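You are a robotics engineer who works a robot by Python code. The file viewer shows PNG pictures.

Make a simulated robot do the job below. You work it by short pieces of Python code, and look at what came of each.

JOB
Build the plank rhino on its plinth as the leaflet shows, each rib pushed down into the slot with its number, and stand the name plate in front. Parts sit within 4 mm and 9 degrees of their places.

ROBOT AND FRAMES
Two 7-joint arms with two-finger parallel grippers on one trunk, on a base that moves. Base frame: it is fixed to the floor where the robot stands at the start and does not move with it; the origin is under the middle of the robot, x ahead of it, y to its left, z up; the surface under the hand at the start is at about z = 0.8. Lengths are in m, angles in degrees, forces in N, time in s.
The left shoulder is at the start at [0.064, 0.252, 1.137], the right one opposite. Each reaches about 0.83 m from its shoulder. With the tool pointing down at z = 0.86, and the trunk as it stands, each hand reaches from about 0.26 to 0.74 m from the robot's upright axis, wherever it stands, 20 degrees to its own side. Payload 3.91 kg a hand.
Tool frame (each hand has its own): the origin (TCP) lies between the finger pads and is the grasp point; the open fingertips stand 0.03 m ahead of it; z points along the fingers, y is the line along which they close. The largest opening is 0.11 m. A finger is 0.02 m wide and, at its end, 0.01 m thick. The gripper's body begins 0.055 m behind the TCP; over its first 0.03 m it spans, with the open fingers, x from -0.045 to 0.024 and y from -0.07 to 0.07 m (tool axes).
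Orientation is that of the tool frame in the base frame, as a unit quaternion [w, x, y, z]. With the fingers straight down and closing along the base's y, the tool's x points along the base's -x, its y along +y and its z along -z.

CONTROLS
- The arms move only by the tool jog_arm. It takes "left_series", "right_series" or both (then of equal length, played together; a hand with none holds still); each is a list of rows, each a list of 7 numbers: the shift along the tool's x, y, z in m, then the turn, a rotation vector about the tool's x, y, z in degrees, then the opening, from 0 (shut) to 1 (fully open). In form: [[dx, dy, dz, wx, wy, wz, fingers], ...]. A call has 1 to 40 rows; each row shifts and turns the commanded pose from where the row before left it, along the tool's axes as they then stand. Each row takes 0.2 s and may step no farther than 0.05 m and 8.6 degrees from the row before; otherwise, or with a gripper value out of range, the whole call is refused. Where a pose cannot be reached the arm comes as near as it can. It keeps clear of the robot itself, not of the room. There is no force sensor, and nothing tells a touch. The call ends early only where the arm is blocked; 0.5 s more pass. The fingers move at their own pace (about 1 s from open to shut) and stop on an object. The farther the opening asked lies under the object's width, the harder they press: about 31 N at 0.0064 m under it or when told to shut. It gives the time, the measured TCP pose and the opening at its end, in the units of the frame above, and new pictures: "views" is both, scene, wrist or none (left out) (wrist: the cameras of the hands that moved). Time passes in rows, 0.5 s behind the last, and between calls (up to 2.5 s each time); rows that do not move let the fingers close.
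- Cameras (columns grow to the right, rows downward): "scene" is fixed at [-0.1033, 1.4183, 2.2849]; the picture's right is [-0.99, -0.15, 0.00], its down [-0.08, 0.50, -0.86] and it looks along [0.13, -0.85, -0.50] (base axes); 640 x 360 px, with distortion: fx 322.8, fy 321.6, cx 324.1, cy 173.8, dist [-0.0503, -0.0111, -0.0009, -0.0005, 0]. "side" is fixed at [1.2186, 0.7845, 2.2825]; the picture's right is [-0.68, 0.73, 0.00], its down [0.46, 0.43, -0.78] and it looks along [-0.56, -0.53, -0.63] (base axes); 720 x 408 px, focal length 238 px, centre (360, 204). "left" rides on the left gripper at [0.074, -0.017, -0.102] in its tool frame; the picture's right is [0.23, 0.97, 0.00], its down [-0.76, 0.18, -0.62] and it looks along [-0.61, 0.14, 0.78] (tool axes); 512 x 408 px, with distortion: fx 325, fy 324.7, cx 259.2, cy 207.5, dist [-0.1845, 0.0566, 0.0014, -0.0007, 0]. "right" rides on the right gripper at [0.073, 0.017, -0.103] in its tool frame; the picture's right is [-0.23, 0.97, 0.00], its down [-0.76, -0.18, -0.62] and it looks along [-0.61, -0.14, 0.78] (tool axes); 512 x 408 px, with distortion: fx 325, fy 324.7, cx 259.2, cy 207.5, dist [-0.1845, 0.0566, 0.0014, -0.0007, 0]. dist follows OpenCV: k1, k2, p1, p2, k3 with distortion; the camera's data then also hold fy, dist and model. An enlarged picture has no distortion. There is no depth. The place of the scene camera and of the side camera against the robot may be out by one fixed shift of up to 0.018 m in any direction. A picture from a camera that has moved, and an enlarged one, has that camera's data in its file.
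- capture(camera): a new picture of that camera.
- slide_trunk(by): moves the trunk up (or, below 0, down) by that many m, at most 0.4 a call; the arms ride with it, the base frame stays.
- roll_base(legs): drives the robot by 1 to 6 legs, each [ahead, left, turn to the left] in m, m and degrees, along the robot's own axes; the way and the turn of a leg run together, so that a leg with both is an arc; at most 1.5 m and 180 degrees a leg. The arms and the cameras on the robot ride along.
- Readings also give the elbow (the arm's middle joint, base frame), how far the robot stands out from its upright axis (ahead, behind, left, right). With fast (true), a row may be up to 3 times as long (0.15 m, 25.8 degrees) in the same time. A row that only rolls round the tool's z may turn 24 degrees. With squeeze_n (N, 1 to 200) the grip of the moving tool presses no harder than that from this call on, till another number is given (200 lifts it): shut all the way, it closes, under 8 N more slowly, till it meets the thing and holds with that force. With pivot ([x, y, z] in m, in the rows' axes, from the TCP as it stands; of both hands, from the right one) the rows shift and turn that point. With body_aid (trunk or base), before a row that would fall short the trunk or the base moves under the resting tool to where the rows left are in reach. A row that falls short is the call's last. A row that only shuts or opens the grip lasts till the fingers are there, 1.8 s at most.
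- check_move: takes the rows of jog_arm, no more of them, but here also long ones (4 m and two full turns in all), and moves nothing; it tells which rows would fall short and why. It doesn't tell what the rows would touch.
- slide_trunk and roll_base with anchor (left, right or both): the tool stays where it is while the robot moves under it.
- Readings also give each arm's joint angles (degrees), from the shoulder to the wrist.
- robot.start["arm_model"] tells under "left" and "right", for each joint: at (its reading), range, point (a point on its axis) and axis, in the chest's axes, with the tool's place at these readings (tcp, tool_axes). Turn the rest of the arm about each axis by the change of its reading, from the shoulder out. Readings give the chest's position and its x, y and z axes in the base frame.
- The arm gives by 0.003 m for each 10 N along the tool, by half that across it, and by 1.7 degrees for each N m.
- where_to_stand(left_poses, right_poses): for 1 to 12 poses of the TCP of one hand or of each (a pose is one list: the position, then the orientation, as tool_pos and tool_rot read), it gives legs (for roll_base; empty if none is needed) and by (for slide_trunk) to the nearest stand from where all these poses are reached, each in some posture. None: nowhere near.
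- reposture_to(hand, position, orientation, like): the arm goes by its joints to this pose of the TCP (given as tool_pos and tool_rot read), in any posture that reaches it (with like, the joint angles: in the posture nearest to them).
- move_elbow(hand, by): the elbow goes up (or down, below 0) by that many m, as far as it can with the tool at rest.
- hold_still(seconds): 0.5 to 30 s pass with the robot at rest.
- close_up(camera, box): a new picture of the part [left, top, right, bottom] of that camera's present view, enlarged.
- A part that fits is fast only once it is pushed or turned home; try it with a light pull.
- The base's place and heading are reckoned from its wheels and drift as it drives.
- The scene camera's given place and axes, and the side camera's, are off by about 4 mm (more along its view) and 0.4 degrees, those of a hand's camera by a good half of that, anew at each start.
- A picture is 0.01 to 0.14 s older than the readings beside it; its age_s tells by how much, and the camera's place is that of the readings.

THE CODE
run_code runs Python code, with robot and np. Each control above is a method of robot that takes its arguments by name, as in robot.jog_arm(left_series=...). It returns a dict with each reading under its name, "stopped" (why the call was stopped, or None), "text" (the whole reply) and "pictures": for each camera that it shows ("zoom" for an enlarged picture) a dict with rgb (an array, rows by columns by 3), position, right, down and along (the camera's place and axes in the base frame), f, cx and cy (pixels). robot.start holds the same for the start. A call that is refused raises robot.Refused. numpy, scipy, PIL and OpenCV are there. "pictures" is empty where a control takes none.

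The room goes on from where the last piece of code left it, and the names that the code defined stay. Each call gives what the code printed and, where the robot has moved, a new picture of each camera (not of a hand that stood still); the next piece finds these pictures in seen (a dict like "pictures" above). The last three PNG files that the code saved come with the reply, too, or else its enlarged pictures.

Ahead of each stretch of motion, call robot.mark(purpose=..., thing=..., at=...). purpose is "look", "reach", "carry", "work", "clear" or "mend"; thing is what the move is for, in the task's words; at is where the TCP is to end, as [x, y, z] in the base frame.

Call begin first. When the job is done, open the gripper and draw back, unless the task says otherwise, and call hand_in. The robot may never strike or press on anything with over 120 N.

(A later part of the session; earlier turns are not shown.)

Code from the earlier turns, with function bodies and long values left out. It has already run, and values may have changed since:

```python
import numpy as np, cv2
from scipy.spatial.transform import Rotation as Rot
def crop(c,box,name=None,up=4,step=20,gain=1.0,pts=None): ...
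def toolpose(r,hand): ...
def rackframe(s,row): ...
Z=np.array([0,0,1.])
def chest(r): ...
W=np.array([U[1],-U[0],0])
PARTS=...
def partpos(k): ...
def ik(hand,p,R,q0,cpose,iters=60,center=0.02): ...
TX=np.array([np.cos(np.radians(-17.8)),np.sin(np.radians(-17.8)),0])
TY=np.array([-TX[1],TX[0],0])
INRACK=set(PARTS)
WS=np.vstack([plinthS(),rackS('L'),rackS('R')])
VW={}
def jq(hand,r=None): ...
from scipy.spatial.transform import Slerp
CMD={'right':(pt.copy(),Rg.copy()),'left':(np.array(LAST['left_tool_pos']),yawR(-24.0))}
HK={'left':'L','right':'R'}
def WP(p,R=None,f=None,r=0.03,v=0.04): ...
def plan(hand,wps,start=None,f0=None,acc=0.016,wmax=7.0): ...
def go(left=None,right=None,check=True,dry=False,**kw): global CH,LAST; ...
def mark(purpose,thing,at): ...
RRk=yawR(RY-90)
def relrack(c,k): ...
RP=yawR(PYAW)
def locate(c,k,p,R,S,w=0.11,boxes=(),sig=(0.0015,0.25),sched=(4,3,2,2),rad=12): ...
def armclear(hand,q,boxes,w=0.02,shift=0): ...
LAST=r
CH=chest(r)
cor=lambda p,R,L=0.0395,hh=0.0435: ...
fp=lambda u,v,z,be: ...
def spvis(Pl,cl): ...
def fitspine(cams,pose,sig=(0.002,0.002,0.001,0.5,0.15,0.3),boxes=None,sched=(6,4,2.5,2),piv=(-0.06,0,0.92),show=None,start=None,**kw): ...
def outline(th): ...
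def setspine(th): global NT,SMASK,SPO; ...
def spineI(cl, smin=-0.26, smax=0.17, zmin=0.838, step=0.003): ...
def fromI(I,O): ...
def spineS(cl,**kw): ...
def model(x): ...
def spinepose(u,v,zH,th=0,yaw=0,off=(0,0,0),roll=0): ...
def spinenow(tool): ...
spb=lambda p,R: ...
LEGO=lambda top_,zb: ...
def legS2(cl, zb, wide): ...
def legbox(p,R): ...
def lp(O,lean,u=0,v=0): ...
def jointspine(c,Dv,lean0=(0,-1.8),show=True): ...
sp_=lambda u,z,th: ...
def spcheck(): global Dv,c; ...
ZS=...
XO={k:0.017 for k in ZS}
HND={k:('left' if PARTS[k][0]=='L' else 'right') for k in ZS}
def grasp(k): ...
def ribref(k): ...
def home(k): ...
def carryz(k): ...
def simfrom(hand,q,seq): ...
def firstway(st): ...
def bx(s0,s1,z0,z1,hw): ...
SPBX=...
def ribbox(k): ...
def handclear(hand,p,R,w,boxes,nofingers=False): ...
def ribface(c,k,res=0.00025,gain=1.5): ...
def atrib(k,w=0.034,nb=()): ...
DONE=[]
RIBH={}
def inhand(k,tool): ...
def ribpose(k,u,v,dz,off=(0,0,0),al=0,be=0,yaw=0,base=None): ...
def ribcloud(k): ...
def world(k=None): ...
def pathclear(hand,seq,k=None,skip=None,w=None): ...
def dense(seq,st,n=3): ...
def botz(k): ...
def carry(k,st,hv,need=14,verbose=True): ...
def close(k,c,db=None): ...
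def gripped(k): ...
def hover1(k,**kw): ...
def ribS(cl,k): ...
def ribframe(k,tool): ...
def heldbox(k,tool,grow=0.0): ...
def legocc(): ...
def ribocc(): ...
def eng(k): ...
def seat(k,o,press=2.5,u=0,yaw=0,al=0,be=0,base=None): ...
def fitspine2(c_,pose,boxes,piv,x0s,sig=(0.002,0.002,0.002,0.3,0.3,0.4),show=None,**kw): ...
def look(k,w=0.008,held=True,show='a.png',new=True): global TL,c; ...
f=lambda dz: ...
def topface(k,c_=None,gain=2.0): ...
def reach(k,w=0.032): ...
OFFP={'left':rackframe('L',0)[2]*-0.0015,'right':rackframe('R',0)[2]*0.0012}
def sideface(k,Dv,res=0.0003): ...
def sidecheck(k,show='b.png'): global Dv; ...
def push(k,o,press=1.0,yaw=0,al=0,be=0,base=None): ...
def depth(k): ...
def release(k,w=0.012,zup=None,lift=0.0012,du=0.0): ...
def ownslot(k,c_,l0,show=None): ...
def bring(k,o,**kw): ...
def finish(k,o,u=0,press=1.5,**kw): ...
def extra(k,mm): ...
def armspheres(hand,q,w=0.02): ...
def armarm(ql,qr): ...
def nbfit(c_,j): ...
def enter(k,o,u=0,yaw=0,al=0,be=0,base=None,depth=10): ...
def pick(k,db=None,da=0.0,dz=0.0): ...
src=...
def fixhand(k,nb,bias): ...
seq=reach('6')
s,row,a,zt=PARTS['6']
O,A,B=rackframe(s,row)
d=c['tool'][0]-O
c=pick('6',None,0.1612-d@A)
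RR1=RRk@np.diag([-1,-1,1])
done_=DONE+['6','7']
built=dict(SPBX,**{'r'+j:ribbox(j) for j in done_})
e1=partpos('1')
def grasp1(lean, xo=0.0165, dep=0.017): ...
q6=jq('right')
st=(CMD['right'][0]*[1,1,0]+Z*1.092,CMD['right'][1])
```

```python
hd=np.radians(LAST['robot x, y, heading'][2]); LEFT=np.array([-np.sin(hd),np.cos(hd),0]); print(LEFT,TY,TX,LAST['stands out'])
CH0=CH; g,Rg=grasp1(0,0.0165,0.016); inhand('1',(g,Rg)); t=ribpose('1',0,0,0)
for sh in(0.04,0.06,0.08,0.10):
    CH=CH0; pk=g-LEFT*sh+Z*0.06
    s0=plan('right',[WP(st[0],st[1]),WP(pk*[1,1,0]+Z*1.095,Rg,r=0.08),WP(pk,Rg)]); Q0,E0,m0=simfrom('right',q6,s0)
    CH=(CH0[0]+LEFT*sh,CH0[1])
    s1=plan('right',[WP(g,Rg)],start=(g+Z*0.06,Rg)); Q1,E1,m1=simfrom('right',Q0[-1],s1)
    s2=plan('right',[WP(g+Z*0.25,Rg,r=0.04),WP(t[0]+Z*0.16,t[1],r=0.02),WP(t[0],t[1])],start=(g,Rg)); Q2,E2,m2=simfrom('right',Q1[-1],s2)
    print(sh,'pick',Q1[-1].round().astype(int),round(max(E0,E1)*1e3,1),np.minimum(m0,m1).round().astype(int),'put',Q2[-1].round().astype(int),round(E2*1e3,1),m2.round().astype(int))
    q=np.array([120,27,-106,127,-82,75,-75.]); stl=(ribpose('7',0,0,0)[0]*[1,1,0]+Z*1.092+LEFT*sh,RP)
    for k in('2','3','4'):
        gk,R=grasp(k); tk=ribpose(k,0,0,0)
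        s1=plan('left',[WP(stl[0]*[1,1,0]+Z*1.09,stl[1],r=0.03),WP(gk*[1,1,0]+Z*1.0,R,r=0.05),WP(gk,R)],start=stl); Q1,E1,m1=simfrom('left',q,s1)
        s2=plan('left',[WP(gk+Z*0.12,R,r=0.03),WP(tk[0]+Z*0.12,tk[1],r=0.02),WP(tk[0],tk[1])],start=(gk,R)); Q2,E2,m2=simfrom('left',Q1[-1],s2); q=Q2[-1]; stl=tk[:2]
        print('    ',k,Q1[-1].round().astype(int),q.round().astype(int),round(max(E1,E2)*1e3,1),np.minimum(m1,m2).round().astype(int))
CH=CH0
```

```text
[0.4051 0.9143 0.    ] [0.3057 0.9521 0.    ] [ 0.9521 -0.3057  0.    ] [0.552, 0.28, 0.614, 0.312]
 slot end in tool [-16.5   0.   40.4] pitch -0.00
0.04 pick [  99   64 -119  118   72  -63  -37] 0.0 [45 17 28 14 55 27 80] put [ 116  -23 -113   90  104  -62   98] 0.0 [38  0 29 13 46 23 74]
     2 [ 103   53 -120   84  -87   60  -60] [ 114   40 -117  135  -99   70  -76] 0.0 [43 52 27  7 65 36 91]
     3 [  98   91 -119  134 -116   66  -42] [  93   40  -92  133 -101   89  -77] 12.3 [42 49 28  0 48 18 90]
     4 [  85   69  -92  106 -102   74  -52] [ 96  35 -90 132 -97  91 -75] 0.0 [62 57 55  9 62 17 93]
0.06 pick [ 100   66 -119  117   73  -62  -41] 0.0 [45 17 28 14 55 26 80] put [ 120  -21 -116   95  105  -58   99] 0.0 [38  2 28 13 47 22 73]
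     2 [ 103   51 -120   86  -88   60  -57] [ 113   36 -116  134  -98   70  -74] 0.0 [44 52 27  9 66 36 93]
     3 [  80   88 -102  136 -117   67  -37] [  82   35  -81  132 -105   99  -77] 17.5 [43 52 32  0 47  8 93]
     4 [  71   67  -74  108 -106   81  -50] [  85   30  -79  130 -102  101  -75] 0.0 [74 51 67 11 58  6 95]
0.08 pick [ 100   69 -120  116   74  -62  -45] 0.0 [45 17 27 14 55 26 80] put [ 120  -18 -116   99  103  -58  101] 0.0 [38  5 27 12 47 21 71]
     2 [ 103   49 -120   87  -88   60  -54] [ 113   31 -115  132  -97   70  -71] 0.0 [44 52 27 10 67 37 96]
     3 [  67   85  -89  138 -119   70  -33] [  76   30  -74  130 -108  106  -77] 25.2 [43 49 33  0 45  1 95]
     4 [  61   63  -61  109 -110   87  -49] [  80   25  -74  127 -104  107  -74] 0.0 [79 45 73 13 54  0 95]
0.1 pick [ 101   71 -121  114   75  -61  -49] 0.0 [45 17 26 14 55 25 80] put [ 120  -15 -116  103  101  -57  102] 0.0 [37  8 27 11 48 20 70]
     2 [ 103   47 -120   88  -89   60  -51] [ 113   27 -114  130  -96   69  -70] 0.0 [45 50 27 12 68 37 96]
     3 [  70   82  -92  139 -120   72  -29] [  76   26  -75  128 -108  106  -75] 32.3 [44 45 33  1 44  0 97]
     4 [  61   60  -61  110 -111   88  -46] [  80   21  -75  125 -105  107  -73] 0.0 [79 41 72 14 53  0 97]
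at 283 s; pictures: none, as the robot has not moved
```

```python
for dy,dx in((0.06,0),(0.06,-0.015),(0.06,-0.03),(0.075,-0.03),(0.075,-0.045)):
    dS=TY*dy+TX*dx; CH=CH0; pk=g-dS+Z*0.06
    s0=plan('right',[WP(st[0],st[1]),WP(pk*[1,1,0]+Z*1.095,Rg,r=0.08),WP(pk,Rg)]); Q0,E0,m0=simfrom('right',q6,s0)
    CH=(CH0[0]+dS,CH0[1])
    s1=plan('right',[WP(g,Rg)],start=(g+Z*0.06,Rg)); Q1,E1,m1=simfrom('right',Q0[-1],s1)
    s2=plan('right',[WP(g+Z*0.25,Rg,r=0.04),WP(t[0]+Z*0.16,t[1],r=0.02),WP(t[0],t[1])],start=(g,Rg)); Q2,E2,m2=simfrom('right',Q1[-1],s2)
    print(dy,dx,'pick',Q1[-1].round().astype(int),round(max(E0,E1)*1e3,1),np.minimum(m0,m1).round().astype(int),'put',Q2[-1].round().astype(int),round(E2*1e3,1),m2.round().astype(int),armclear('right',Q2[-1],{n:built[n] for n in('back','F','r8','r10')}))
    q=np.array([120,27,-106,127,-82,75,-75.]); stl=(ribpose('7',0,0,0)[0]*[1,1,0]+Z*1.092+dS,RP)
    for k in('2','3','4'):
        gk,R=grasp(k); tk=ribpose(k,0,0,0)
        s1=plan('left',[WP(stl[0]*[1,1,0]+Z*1.09,stl[1],r=0.03),WP(gk*[1,1,0]+Z*1.0,R,r=0.05),WP(gk,R)],start=stl); Q1,E1,m1=simfrom('left',q,s1)
        s2=plan('left',[WP(gk+Z*0.12,R,r=0.03),WP(tk[0]+Z*0.12,tk[1],r=0.02),WP(tk[0],tk[1])],start=(gk,R)); Q2,E2,m2=simfrom('left',Q1[-1],s2); q=Q2[-1]; stl=tk[:2]
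        print('    ',k,Q1[-1].round().astype(int),q.round().astype(int),round(max(E1,E2)*1e3,1),np.minimum(m1,m2).round().astype(int))
CH=CH0
```

```text
0.06 0 pick [ 100   65 -119  116   73  -62  -42] 0.0 [45 17 28 15 55 27 80] put [ 119  -20 -115   94  105  -59   98] 0.0 [38  3 28 14 47 22 74] {'back': (58, 96), 'F': (99, 109), 'r8': (122, 123), 'r10': (169, 157)}
     2 [ 103   50 -120   84  -87   60  -58] [ 113   36 -116  133  -97   70  -75] 0.0 [44 52 27 10 67 36 92]
     3 [  98   87 -119  135 -116   67  -37] [  92   36  -90  131 -101   91  -76] 14.4 [43 53 28  1 48 17 92]
     4 [  84   67  -89  107 -103   76  -50] [ 94  31 -88 128 -98  92 -74] 0.0 [64 53 57 12 61 15 94]
0.06 -0.015 pick [  99   64 -118  113   75  -62  -43] 0.0 [45 17 29 17 55 27 80] put [ 118  -20 -115   92  105  -60   95] 0.0 [39  3 29 17 47 23 77] {'back': (58, 95), 'F': (99, 107), 'r8': (122, 121), 'r10': (169, 154)}
     2 [ 102   48 -119   80  -85   61  -61] [ 113   36 -115  130  -96   70  -78] 0.0 [44 52 28 12 68 36 89]
     3 [ 113   84 -134  133 -114   65  -37] [ 115   32 -114  128  -93   69  -77] 0.0 [41 55 13  1 50 30 89]
     4 [ 111   61 -125  103  -93   62  -50] [ 118   28 -112  126  -88   70  -76] 0.0 [41 51 22 15 71 35 88]
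0.06 -0.03 pick [  99   62 -117  110   77  -62  -44] 0.0 [45 17 30 19 55 27 80] put [ 117  -19 -115   89  105  -61   93] 0.0 [40  4 30 20 48 23 79] {'back': (58, 94), 'F': (99, 105), 'r8': (122, 118), 'r10': (169, 152)}
     2 [ 101   46 -118   75  -83   62  -63] [ 113   36 -115  127  -95   70  -81] 0.0 [45 52 29 15 69 36 87]
     3 [ 112   82 -132  130 -112   64  -38] [ 115   32 -114  125  -92   70  -80] 0.0 [42 55 15  4 52 31 86]
     4 [ 110   59 -124  100  -91   62  -52] [ 117   28 -112  123  -88   71  -79] 0.0 [42 51 23 18 73 35 86]
0.075 -0.03 pick [ 100   63 -117  109   77  -62  -47] 0.0 [45 17 30 19 55 27 80] put [ 117  -17 -115   92  104  -61   94] 0.0 [40  6 30 20 48 23 78] {'back': (58, 94), 'F': (99, 106), 'r8': (122, 119), 'r10': (169, 153)}
     2 [ 101   45 -118   76  -84   62  -61] [ 113   33 -114  126  -95   70  -80] 0.0 [45 52 29 17 69 36 88]
     3 [ 111   79 -132  131 -113   64  -35] [ 115   29 -113  124  -91   70  -79] 0.0 [42 52 15  4 51 32 88]
     4 [ 110   57 -124  100  -91   62  -49] [ 117   25 -111  121  -87   71  -78] 0.0 [42 48 23 19 73 35 87]
0.075 -0.045 pick [  99   61 -116  106   79  -62  -49] 0.0 [45 17 31 21 55 27 80] put [ 116  -16 -115   89  104  -62   91] 0.0 [41  7 31 23 48 23 81] {'back': (58, 93), 'F': (99, 104), 'r8': (122, 117), 'r10': (169, 151)}
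     2 [ 100   42 -117   71  -82   62  -64] [ 113   33 -114  123  -94   70  -83] 0.0 [46 52 30 17 70 36 86]
     3 [ 111   77 -131  128 -111   64  -36] [ 114   29 -113  121  -90   70  -82] 0.0 [43 52 16  7 53 33 85]
     4 [ 109   56 -123   96  -89   62  -51] [ 116   26 -111  119  -86   71  -81] 0.0 [43 49 24 22 75 34 84]
at 283 s; pictures: none, as the robot has not moved
```

```python
dS=TY*0.075-TX*0.035; G1=(g,Rg); RIBH.pop('1')
release('6',lift=0.002)
pk=G1[0]-dS+Z*0.065; st=CMD['right']; best=None
for f_ in(0.4,0.55,0.7,0.85):
    m=(st[0]*(1-f_)+pk*f_)*[1,1,0]+Z*1.095; Rm=Slerp([0,1],Rot.from_matrix(np.array([st[1],Rg])))(min(1,f_+0.1)).as_matrix()
    s=plan('right',[WP(m,Rm,0.028,r=0.09),WP(pk,Rg)]); cl=pathclear('right',dense(s,st)); Q,E,m_=simfrom('right',jq('right'),s); print(f_,cl,E,m_.round())
    if cl[0]>15 and E<5e-4: best=s; break
mark('reach','rib 1',G1[0]); go(right=best)
c=pick('7',-0.0001,0.0005); fixhand('7',(),0.3)
off=bring('7',(0.3,-0.6,2.7),yaw=-0.15)
```

```text
right t=284.7 rows=7 pos [0.5377 0.107  1.0905] err mm [-0.4 -2.2 -1.5] deg [0.02 0.18 0.05] w 0.0118 q [125, -4, -101, 99, 110, -75, 90]
0.4 (np.float64(0.0), 'back', 24) 9.376716155758221e-07 [45. 19. 28. 19. 54. 37. 83.]
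0.55 (np.float64(7.9), 'back', 30) 8.466371221486114e-07 [45. 19. 30. 19. 54. 34. 83.]
0.7 (np.float64(16.2), 'F', 4) 7.390401451790819e-07 [45. 19. 32. 20. 54. 32. 83.]
right t=288.9 rows=19 pos [ 0.4307 -0.3456  0.934 ] err mm [ 0.9 -3.  -1. ] deg [-0.16  0.02  0.16] w 0.0279 q [105, 66, -114, 112, 83, -70, -50]
 slot end in tool [16.17  0.   76.73] pitch -0.14
left t=289.9 rows=2 pos [0.8852 0.4407 0.9495] err mm [-2.1 -1.  -2.5] deg [-0.12  0.19 -0.1 ] w 0.0069 q [106, 62, -116, 67, -79, 70, -89]
  edges [108] of [109] rms 0.48
  coarse [-1.  3.] shift mm [-0.49  0.12 -1.61] turn deg [0.19 0.07 0.2 ] sd [0.26 0.26 0.15] [0.09 0.09 0.04]
7 tool a 188.0 b -0.51 z 0.9502 tool z axis in A,B deg [-0.09 -0.15] yaw -0.08
 slot end in tool [16.49  0.   76.93] pitch -0.09
 own (np.float64(1.0), np.float64(-0.4500000000000004)) corrections [0.7 0. ] -> [16.84  0.   76.93]
 carry: bottom at 1.062 lift 0.07 f 0.8 rows 21 clear (np.float64(19.7), 'k4', 14) joint margin [35 52 31 24 81 23 76]
left t=294.7 rows=21 pos [0.5324 0.0861 1.1915] err mm [ 0.4 -0.7  1.5] deg [-0.12  0.05 -0.27] w 0.0069 q [134, 29, -95, 121, -61, 86, -82]
  spine fit 287/306 rms 0.76 cost 0.44 shift [-2.32 -0.35 -3.31] [-0.28 -0.1  -0.07] sd [0.08 0.08 0.22]
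 seen-cmd [-0.11 -0.75  3.52] slot end [ -0.42  -0.42 141.62]  mouth [-0.47 -0.65 74.32] lean U 0.04 W 0.20 yaw -0.26
at 295 s; pictures: scene, right, left, side, a.png
```

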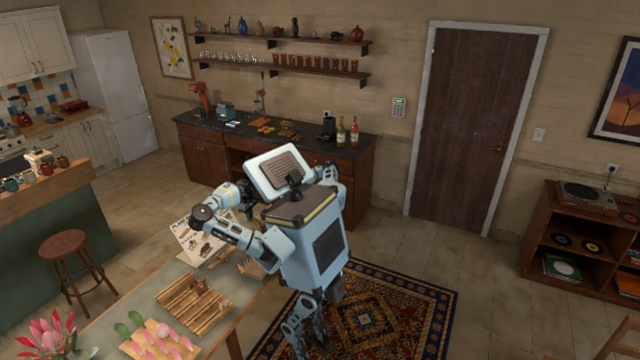

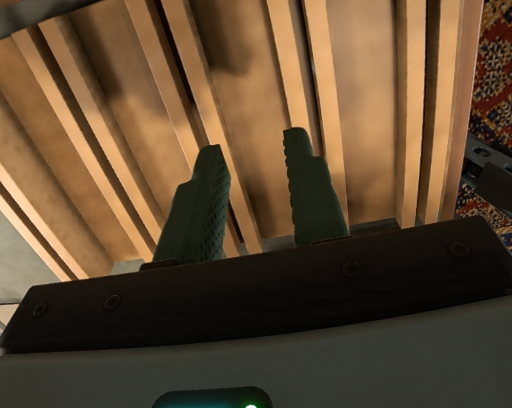

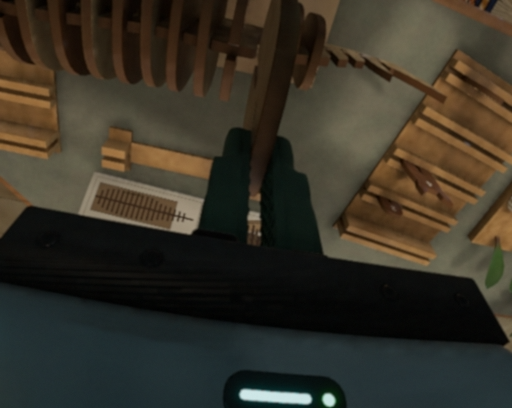

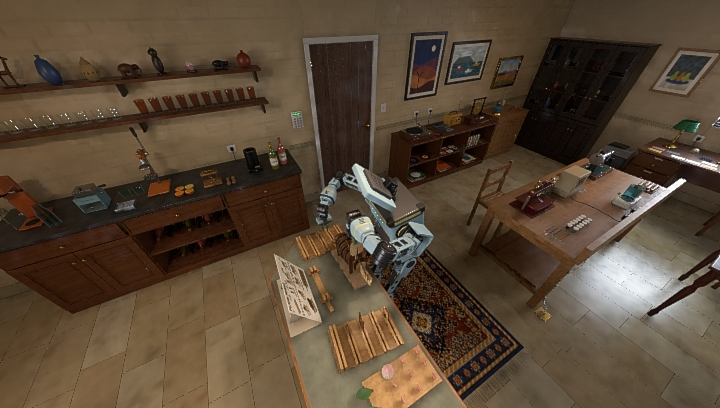

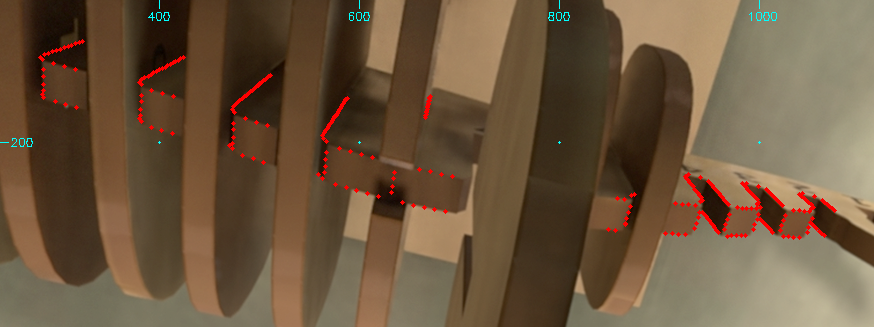

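```python
finish('7',(-0.1,-0.7,3.0),u=-0.2,yaw=0.0,press=1.6)
```

```text
left t=297.1 rows=10 pos [0.5307 0.0874 1.1033] err mm [-1.5  0.4  0.9] deg [-0.02 -0.08 -0.31] w 0.0069 q [126, 28, -103, 126, -74, 77, -78]
  spine fit 262/277 rms 0.71 cost 0.38 shift [-2.42 -0.42 -2.52] [-0.3   0.12 -0.06] sd [0.05 0.05 0.09]
 seen-cmd [-0.51 -1.69  3.24] slot end [-0.28 -1.06 53.7 ]  mouth [ -0.09  -1.13 -13.6 ] lean U -0.16 W 0.06 yaw -0.40
left t=298.6 rows=6 pos [0.5312 0.0867 1.0502] err mm [-1.  -0.5  3. ] deg [-0.23  0.06  0.05] w 0.0069 q [120, 27, -107, 127, -83, 73, -75]
  spine fit 227/238 rms 0.66 cost 0.39 shift [-1.42 -0.61 -2.94] [-0.31  0.13  0.04] sd [0.04 0.05 0.07]
 seen-cmd [ 0.01 -1.34  5.99] slot end [ 0.01 -1.01  1.24]  mouth [ -0.08  -1.34 -66.06] lean U 0.07 W 0.28 yaw 0.01
 depth 1.24 load 2.8 mm
at 299 s; pictures: scene, left, side, a.png
```

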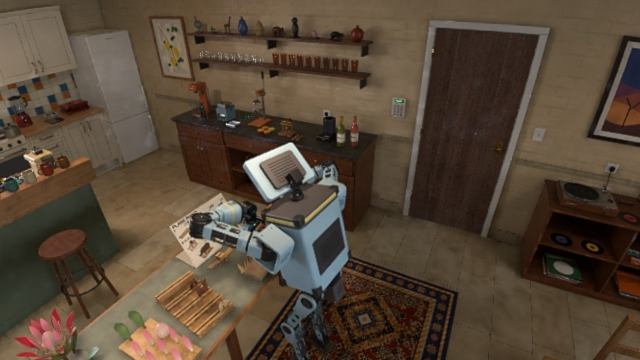

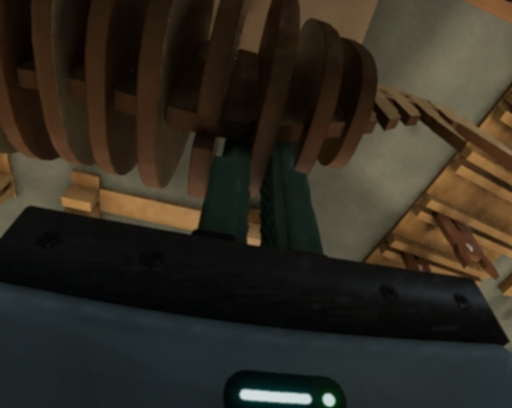

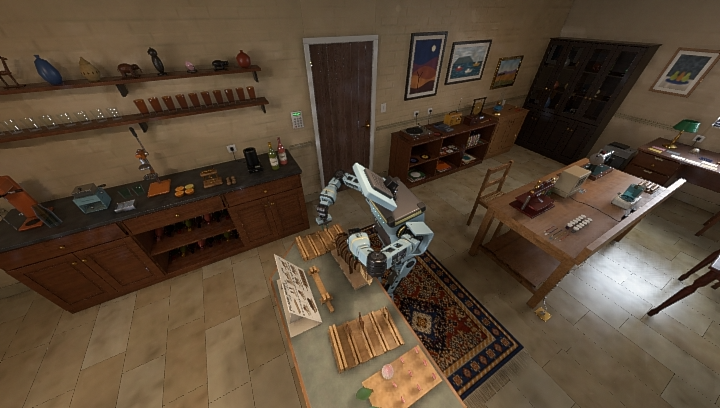

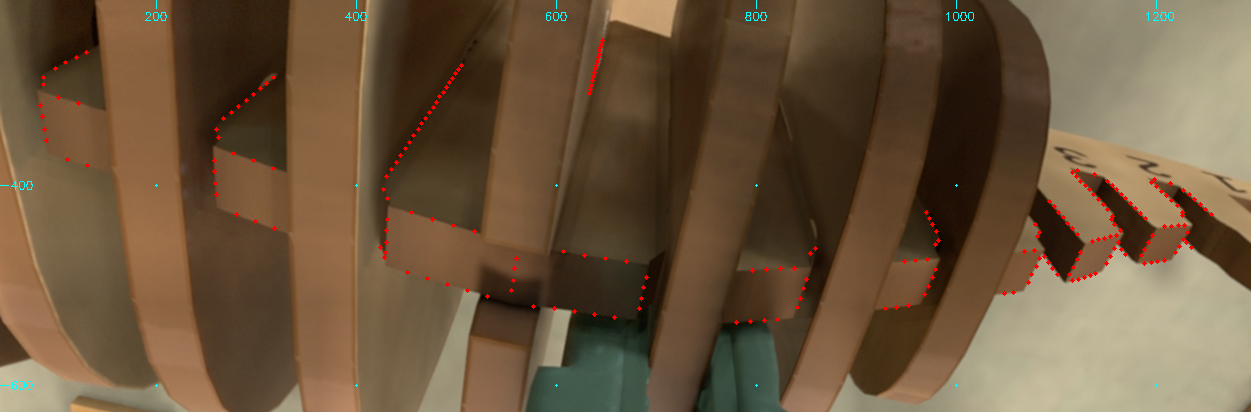

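```python
release('7',lift=0.0025,zup=1.097)
B_=world()
for f_ in(0,0.5,1,1.15):
    CH=(CH0[0]+dS*f_,CH0[1]); print(f_,handclear('right',CMD['right'][0]+dS*f_,CMD['right'][1],0.028,B_),min(v[1] for v in armclear('right',jq('right'),B_).values()),min(v[1] for v in armclear('left',jq('left'),B_).values()))
CH=chest(LAST); FW=np.array([np.cos(hd),np.sin(hd),0]); b0=LAST['robot x, y, heading']
mark('reach','rib 1',G1[0])
r=robot.roll_base(legs=[[float(dS@FW),float(dS@LEFT),0]]); print(r['stopped'],r['robot x, y, heading'],b0); LAST=r; CH=chest(r); b1=r['robot x, y, heading']
Q=Rot.from_rotvec(Z*np.radians(b1[2]-b0[2])).as_matrix()
for h in('left','right'):
    CMD[h]=(np.r_[b1[:2],0]+Q@(CMD[h][0]-np.r_[b0[:2],0]),Q@CMD[h][1]); p,R=toolpose(r,h); print(h,p,((p-CMD[h][0])*1e3).round(1),np.degrees(Rot.from_matrix(R@CMD[h][1].T).as_rotvec()).round(2))
c=atrib('1',0.028)
```

```text
left t=300.4 rows=7 pos [0.5291 0.0864 1.0987] err mm [-3.1 -0.8  1.7] deg [-0.23  0.06  0.05] w 0.0121 q [126, 28, -103, 126, -75, 77, -77]
0 [('tail', 116), ('k1', 135), ('r16', 138)] 160 193
0.5 [('tail', 77), ('rump', 100), ('r16', 100)] 130 197
1 [('tail', 40), ('r16', 62), ('rump', 63)] 102 203
1.15 [('tail', 29), ('r16', 50), ('rump', 51)] 94 206
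None [0.1992, 0.2249, -23.8] [0.2101, 0.1438, -23.9]
left [0.52   0.1698 1.0974] [-1.4  1.   0.4] [-0.23  0.06  0.06]
right [ 0.4196 -0.2625  0.9328] [-0.1 -1.4 -2.2] [-0.18 -0.14  0.22]
  edges [138] of [142] rms 0.50
  coarse [3. 3.] shift mm [ 0.12 -1.12  0.26] turn deg [-0.1   0.08  0.11] sd [0.1  0.24 0.1 ] [0.08 0.04 0.03]
1 tool a 160.0 b 1.01 z 0.9343 tool z axis in A,B deg [-0.17 -0.02] yaw 0.33
seen-cmd (tool axes) [ 1.39 -0.49  0.69]
at 302 s; pictures: scene, right, left, side, a.png, b.png
```

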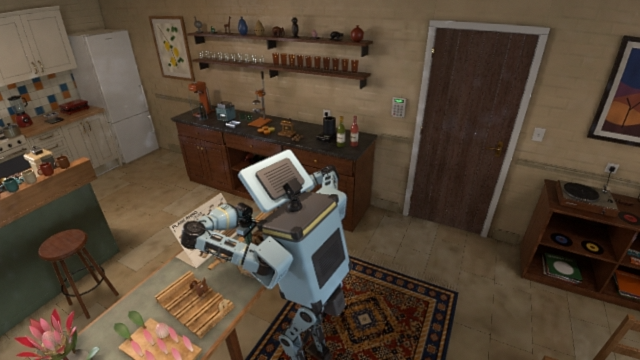

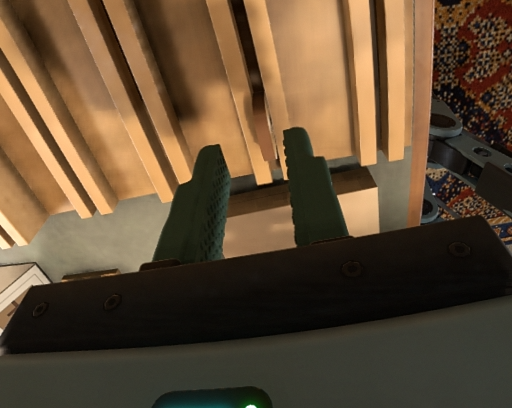

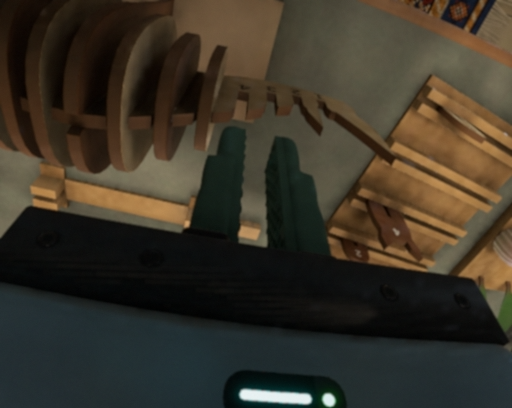

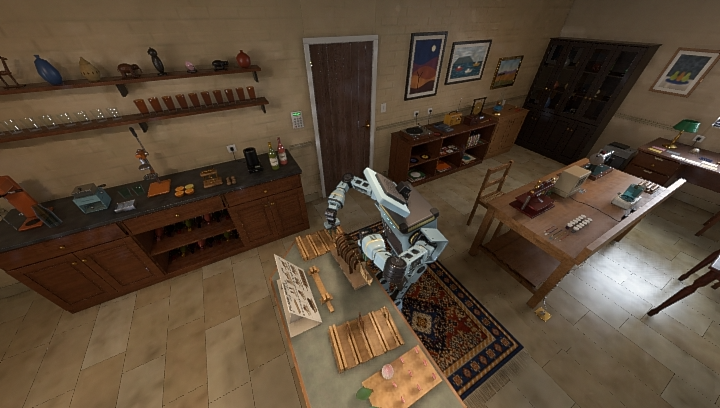

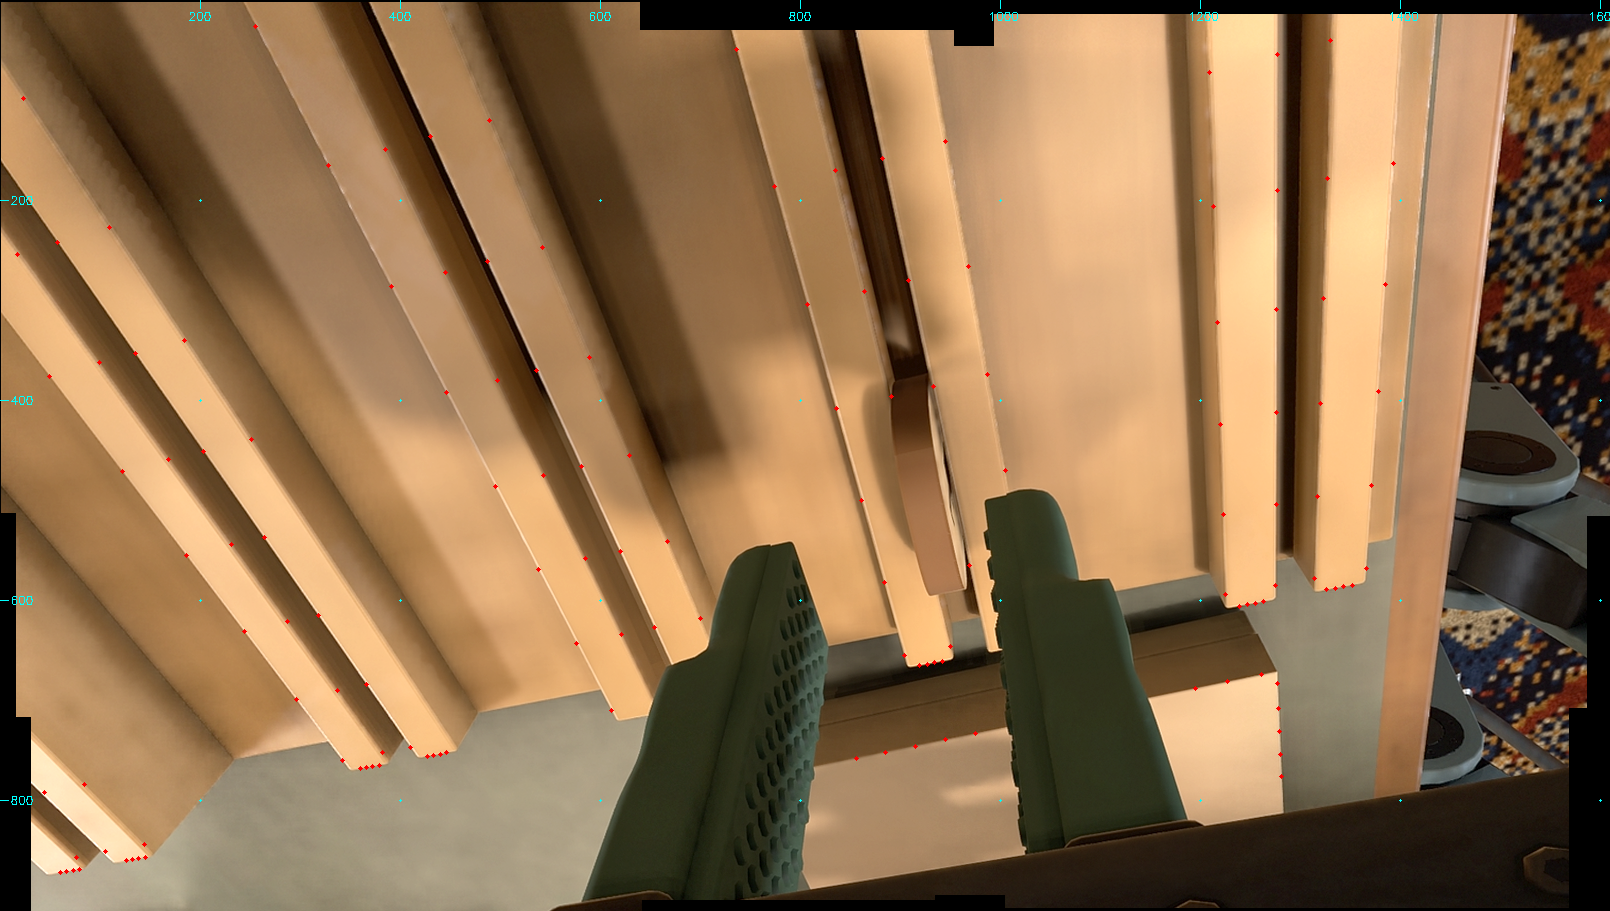

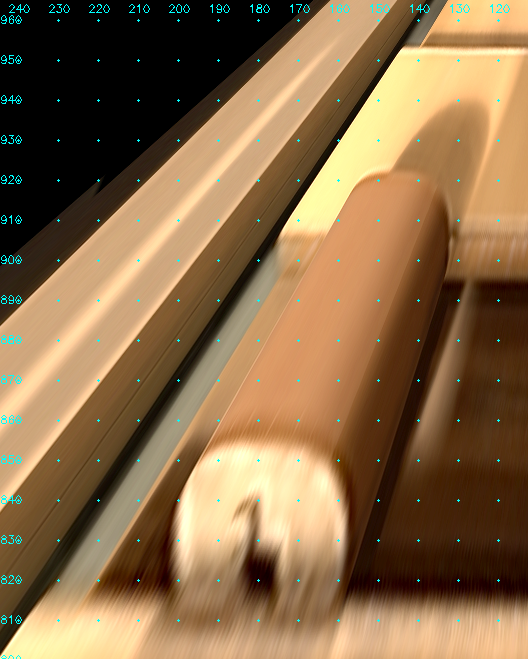

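```python
c1=c; XO['2']=0.0168; XO['3']=0.017
OFFP['left']=rackframe('L',0)[2]*-0.002
seq=reach('2'); mark('reach','rib 2',seq[-1][0]); go(left=seq)
c=atrib('2',0.032); an=[nbfit(c,'4')]
O,A,B=rackframe('R',1); d=c1['tool'][0]-O
g=CMD['right'][0]+A*(0.1619-d@A)-B*(d@B)+Z*(0.870-c1['tool'][0][2]); Rg=Rot.from_rotvec(Z*np.radians(-0.2)).as_matrix()@CMD['right'][1]
mark('reach','rib 1',g); go(right=plan('right',[WP(g,Rg,v=0.018)]))
c=atrib('1',0.028)
```

```text
reach [1.097 0.926 0.35 ] rows 17 clear (np.float64(21.4), 'k4', 23) margin [44 51 28 18 80 36 95]
left t=305.8 rows=17 pos [0.8316 0.3329 0.8819] err mm [-3.5  0.8  0.9] deg [0.   0.   0.06] w 0.0317 q [102, 44, -118, 74, -82, 61, -62]
  edges [52] of [60] rms 0.57
  coarse [-12.  12.] shift mm [-0.95  0.77 -0.87] turn deg [0.09 0.14 0.09] sd [0.13 0.15 0.09] [0.13 0.09 0.04]
2 tool a 68.4 b -2.23 z 0.8804 tool z axis in A,B deg [-0.02 -0.18] yaw 0.19
seen-cmd (tool axes) [-0.88  4.23  0.63]
  rib 4 at a 50.30 b 0.37 dz -0.37 cost 0.33
right t=307.2 rows=5 pos [ 0.4205 -0.2601  0.8686] err mm [ 1.2 -1.1 -2.1] deg [-0.16  0.03  0.42] w 0.0279 q [99, 62, -117, 108, 78, -62, -48]
  edges [72] of [87] rms 0.55
  coarse [ 7. -3.] shift mm [ 0.98 -0.31  0.12] turn deg [-0.18 -0.04  0.15] sd [0.46 1.43 0.07] [0.09 0.05 0.05]
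1 tool a 164.6 b 0.60 z 0.8689 tool z axis in A,B deg [-0.22 -0.  ] yaw 0.41
seen-cmd (tool axes) [-1.3  -1.11  1.77]
at 307 s; pictures: scene, right, left, side, a.png, b.png
```

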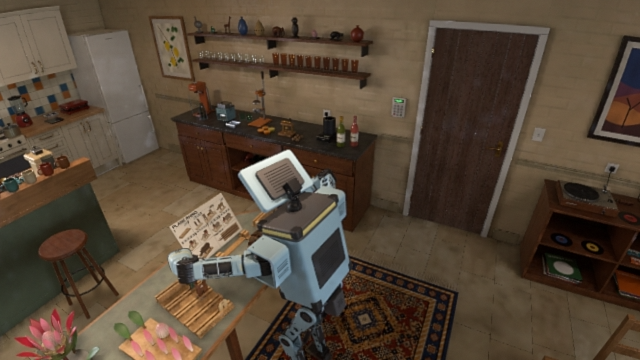

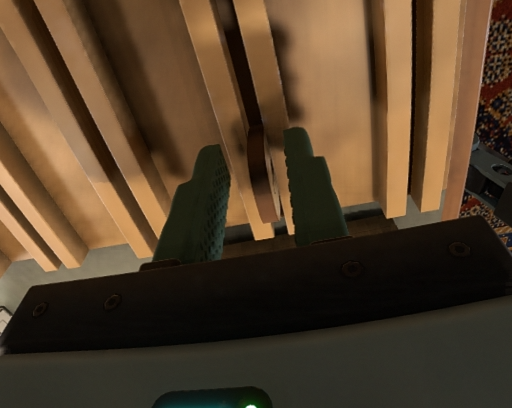

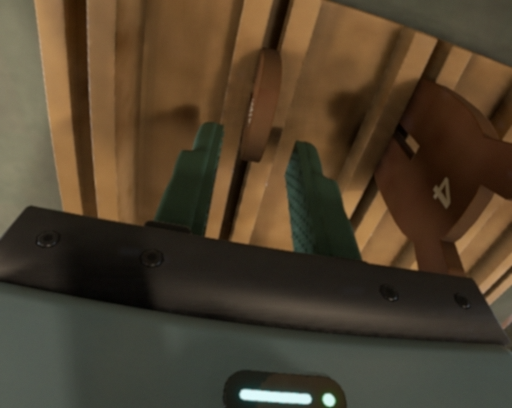

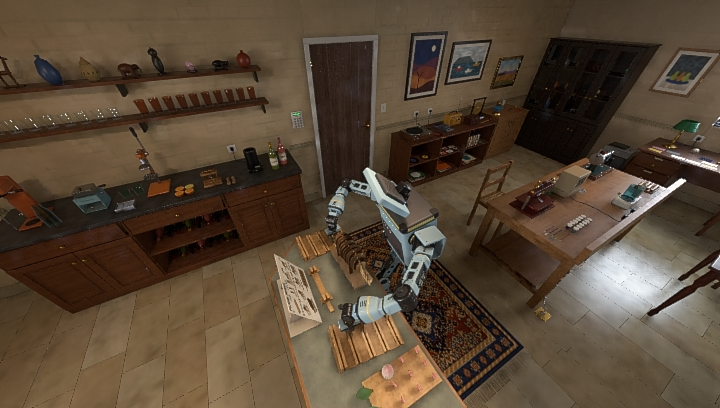

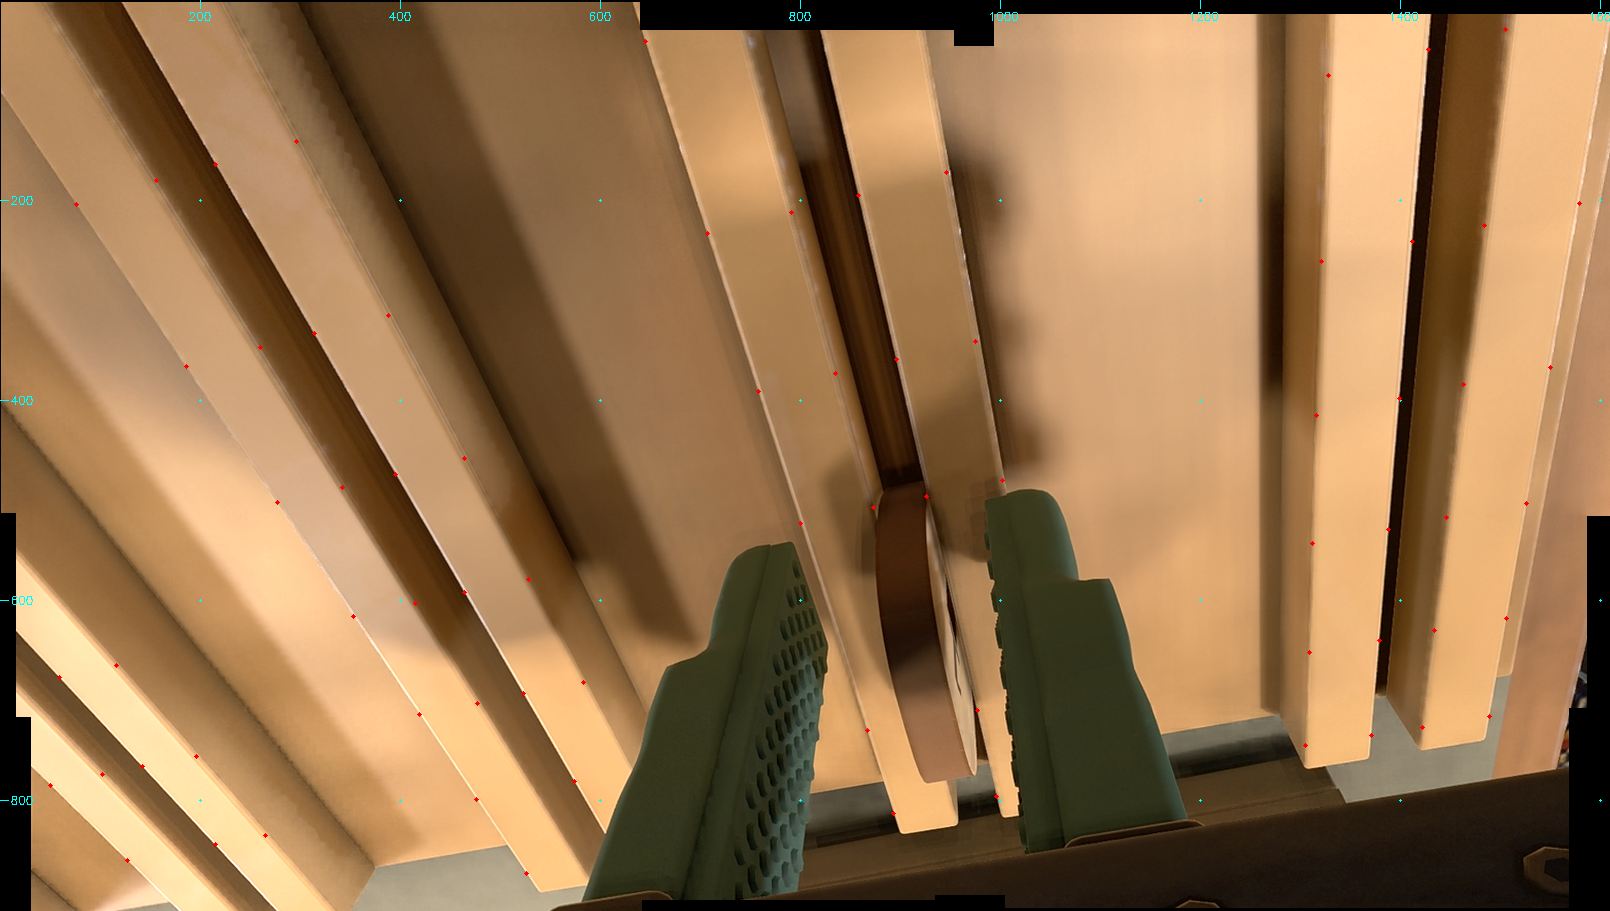

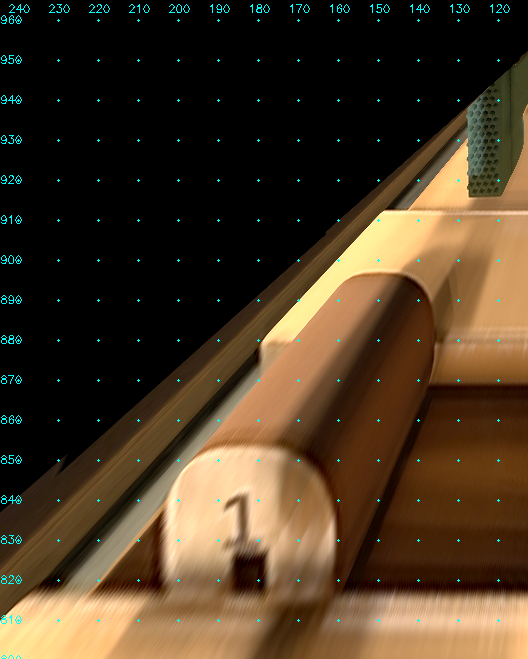

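```python
def relocate(k,c_,w,shift):
    K=HK[HND[k]]; p,R=c_['tool']; c2=locate(c_,K,p+shift,R,WS,w=w,boxes=list(SPBX.values()),rad=4,sched=(6,4,3,2,2)); relrack(c2,k); return c2
c=relocate('1',c,0.028,-A*0.0022); VW['g1']=c
d=c['tool'][0]-O; assert abs(d@A-0.162)<0.0015
c=pick('1',None,0.1618-d@A,0.0005)
c=relocate('1',c,0.008,A*(0.1618-(c['tool'][0]-O)@A)); inhand('1',c['tool']); VW['h1']=c
crop(c,(500,350,1300,910),'a.png',up=1,step=200,gain=1.5,pts=c['found'])
```

```text
edges [85] of [88] rms 0.49
  coarse [0. 0.] shift mm [0.09 0.11 0.07] turn deg [-0.05  0.06 -0.05] sd [0.06 0.2  0.06] [0.08 0.04 0.04]
1 tool a 162.5 b 0.66 z 0.8690 tool z axis in A,B deg [-0.29 -0.04] yaw 0.35
 slot end in tool [-16.08   0.    39.31] pitch -0.29
right t=307.8 rows=2 pos [ 0.4197 -0.2597  0.8694] err mm [ 1.2 -0.2 -1.8] deg [-0.16  0.03  0.42] w 0.0066 q [99, 62, -117, 108, 78, -62, -48]
  edges [85] of [88] rms 0.48
  coarse [3. 6.] shift mm [-0.13 -0.85 -0.71] turn deg [-0.11 -0.05 -0.02] sd [0.06 0.18 0.06] [0.08 0.03 0.04]
1 tool a 160.8 b 0.03 z 0.8691 tool z axis in A,B deg [-0.23  0.08] yaw 0.24
 slot end in tool [-17.73   0.    39.44] pitch -0.23
  edges [83] of [88] rms 0.56
  coarse [1. 3.] shift mm [-0.1  -0.72 -0.18] turn deg [-0.02  0.14  0.08] sd [0.07 0.21 0.07] [0.09 0.04 0.04]
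1 tool a 161.1 b 0.15 z 0.8689 tool z axis in A,B deg [-0.29 -0.05] yaw 0.32
 slot end in tool [-17.51   0.    39.24] pitch -0.29
at 308 s; pictures: scene, right, side, a.png
```

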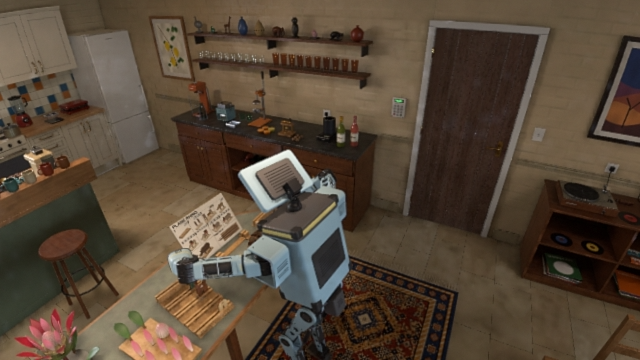

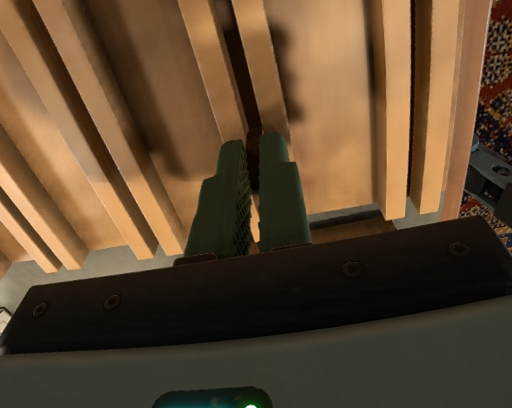

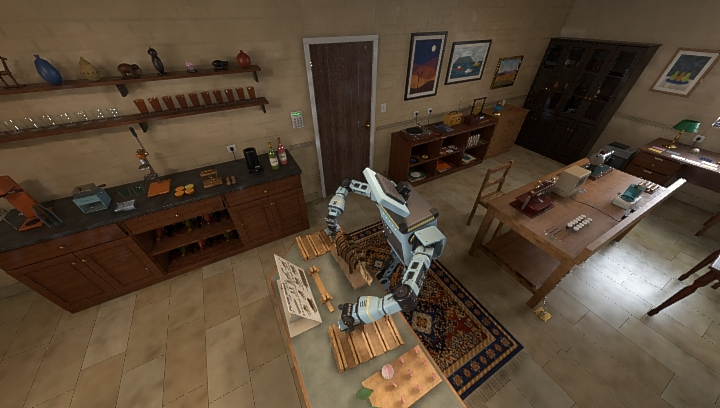

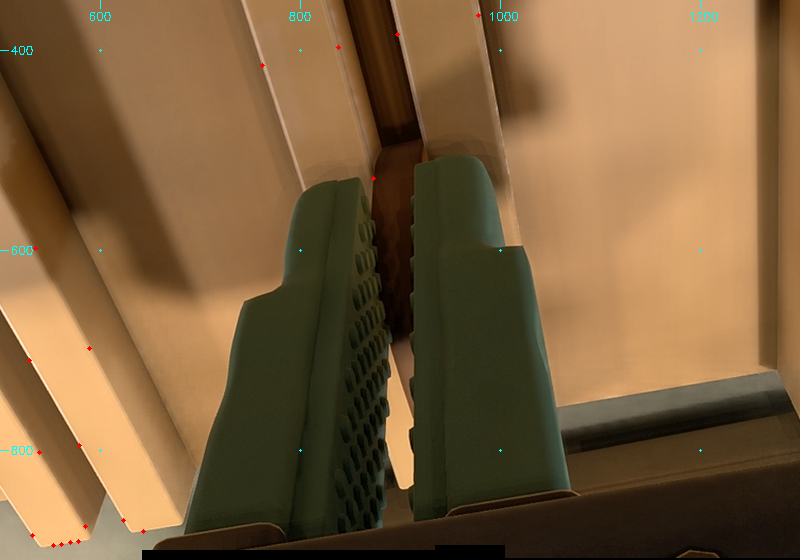

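```python
RIBH['1']=(np.array([-0.0176,0,0.0393]),RIBH['1'][1])
def bring(k,o,bottom=None,**kw):
    hand=HND[k]; hv=hover1(k,off=o,**kw) if bottom is None else ribpose(k,0,0,1e3*(bottom+botz(k)-home(k)[2]),off=o,**kw)
    seq=carry(k,CMD[hand],hv); Q,_,_=simfrom(hand,jq(hand),seq); oth='left' if hand=='right' else 'right'
    aa=min(armarm(*((q,jq(oth)) if hand=='left' else (jq(oth),q))) for q in Q); ac=min(v[1] for q in Q for v in armclear(hand,q,world(k)).values()); print(' arm-arm %.0f forearm %.0f'%(aa,ac)); assert aa>35 and ac>20
    mark('carry','rib '+k,ribpose(k,0,0,0)[0]); go(**{hand:seq}); INRACK.discard(k); return look(k)
off=bring('1',(-0.5,0,2.0),bottom=0.997,al=0.1); dv=sidecheck('1')
```

```text
Traceback (most recent call last):
  File "code156", line 7, in <module>
    off=bring('1',(-0.5,0,2.0),bottom=0.997,al=0.1); dv=sidecheck('1')
  File "code156", line 4, in bring
    seq=carry(k,CMD[hand],hv); Q,_,_=simfrom(hand,jq(hand),seq); oth='left' if hand=='right' else 'right'
RuntimeError: no path
at 308 s; pictures: none, as the robot has not moved
```

```python
k='1'; hv=ribpose(k,0,0,1e3*(0.997+botz(k)-home(k)[2]),off=(-0.5,0,2.0),al=0.1); st=CMD['right']; g,R=st; top_=hv[0]*[1,1,0]
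cz=1.062+botz(k)+RIBH[k][0][2]; print(cz,hv[0],g)
for h1 in(0.15,0.2,0.23,cz-g[2]):
    for f in(0.15,0.25,0.35):
        m=(g*(1-f)+top_*f)*[1,1,0]+Z*cz; Rm=Slerp([0,1],Rot.from_matrix(np.array([R,hv[1]])))(min(1,f+0.15)).as_matrix()
        wps=[WP(g+Z*0.02,R,v=0.014,r=0.002),WP(g+Z*h1,R,r=0.06),WP(m,Rm,r=0.08),WP(top_+Z*cz,hv[1],r=0.012)]
        s=plan('right',wps,start=st,f0=0); cl=pathclear('right',dense(s,st,2),k); s=plan('right',wps+[WP(hv[0],hv[1],v=0.018)],start=st,f0=0); Q,E,m_=simfrom('right',jq('right'),s)
        print(round(h1,3),f,cl,round(E*1e3,2),m_.round())
```

```text
1.1248999999999998 [0.5357 0.2303 1.058 ] [ 0.4185 -0.2595  0.8712]
0.15 0.15 (np.float64(15.9), 'F', 32) 0.0 [41. 10. 31. 21. 49. 26. 81.]
0.15 0.25 (np.float64(3.5), 'rump', 17) 0.0 [42. 11. 31. 21. 49. 27. 81.]
0.15 0.35 (np.float64(0.0), 'tail', 16) 0.0 [42. 11. 31. 20. 50. 29. 81.]
0.2 0.15 (np.float64(15.9), 'F', 34) 0.0 [41. 10. 31. 21. 48. 25. 82.]
0.2 0.25 (np.float64(10.8), 'back', 20) 0.0 [41. 10. 31. 21. 49. 26. 82.]
0.2 0.35 (np.float64(3.2), 'back', 22) 0.0 [42. 11. 31. 21. 49. 27. 81.]
0.23 0.15 (np.float64(15.9), 'F', 34) 0.0 [41. 10. 31. 21. 48. 24. 82.]
0.23 0.25 (np.float64(15.9), 'F', 34) 0.0 [41. 10. 31. 21. 48. 24. 82.]
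0.23 0.35 (np.float64(12.3), 'back', 22) 0.0 [41. 10. 31. 21. 48. 25. 82.]
0.254 0.15 (np.float64(15.9), 'F', 36) 0.0 [41. 10. 31. 21. 48. 22. 82.]
0.254 0.25 (np.float64(15.9), 'F', 36) 0.0 [41. 10. 31. 21. 48. 23. 82.]
0.254 0.35 (np.float64(15.9), 'F', 36) 0.0 [41. 10. 31. 21. 48. 23. 82.]
at 308 s; pictures: none, as the robot has not moved
```

```python
exec(src.replace("for f in(0.35,0.55,0.8):","for f in(0.18,0.35,0.55,0.8):"))
off=bring('1',(-0.5,0,2.0),bottom=0.997,al=0.1); dv=sidecheck('1')
```

```text
carry: bottom at 1.062 lift 0.15 f 0.18 rows 25 clear (np.float64(14.3), 'back', 19) joint margin [41 11 31 21 49 26 81]
 arm-arm 163 forearm 63
right t=313.3 rows=25 pos [0.535  0.2304 1.0561] err mm [-0.7  0.1 -1.9] deg [-0.02  0.28  0.27] w 0.0066 q [123, -12, -105, 93, 110, -71, 90]
  spine fit 216/219 rms 0.37 cost 0.11 shift [-0.99 -1.48 -2.75] [-0.04  0.2   0.06] sd [0.05 0.1  0.12]
 seen-cmd [-0.11 -0.91  1.46] slot end [ 0.46 -0.99 95.42]  mouth [ 0.43 -1.04 71.82] lean U 0.09 W 0.12 yaw 0.20
  edges [22, 339] of [25, 346] rms 0.27
 side: rib off by v -0.12 z -1.19 sd [0.37 0.96] shift [-0.    0.13]
at 313 s; pictures: scene, right, side, a.png, b.png
```

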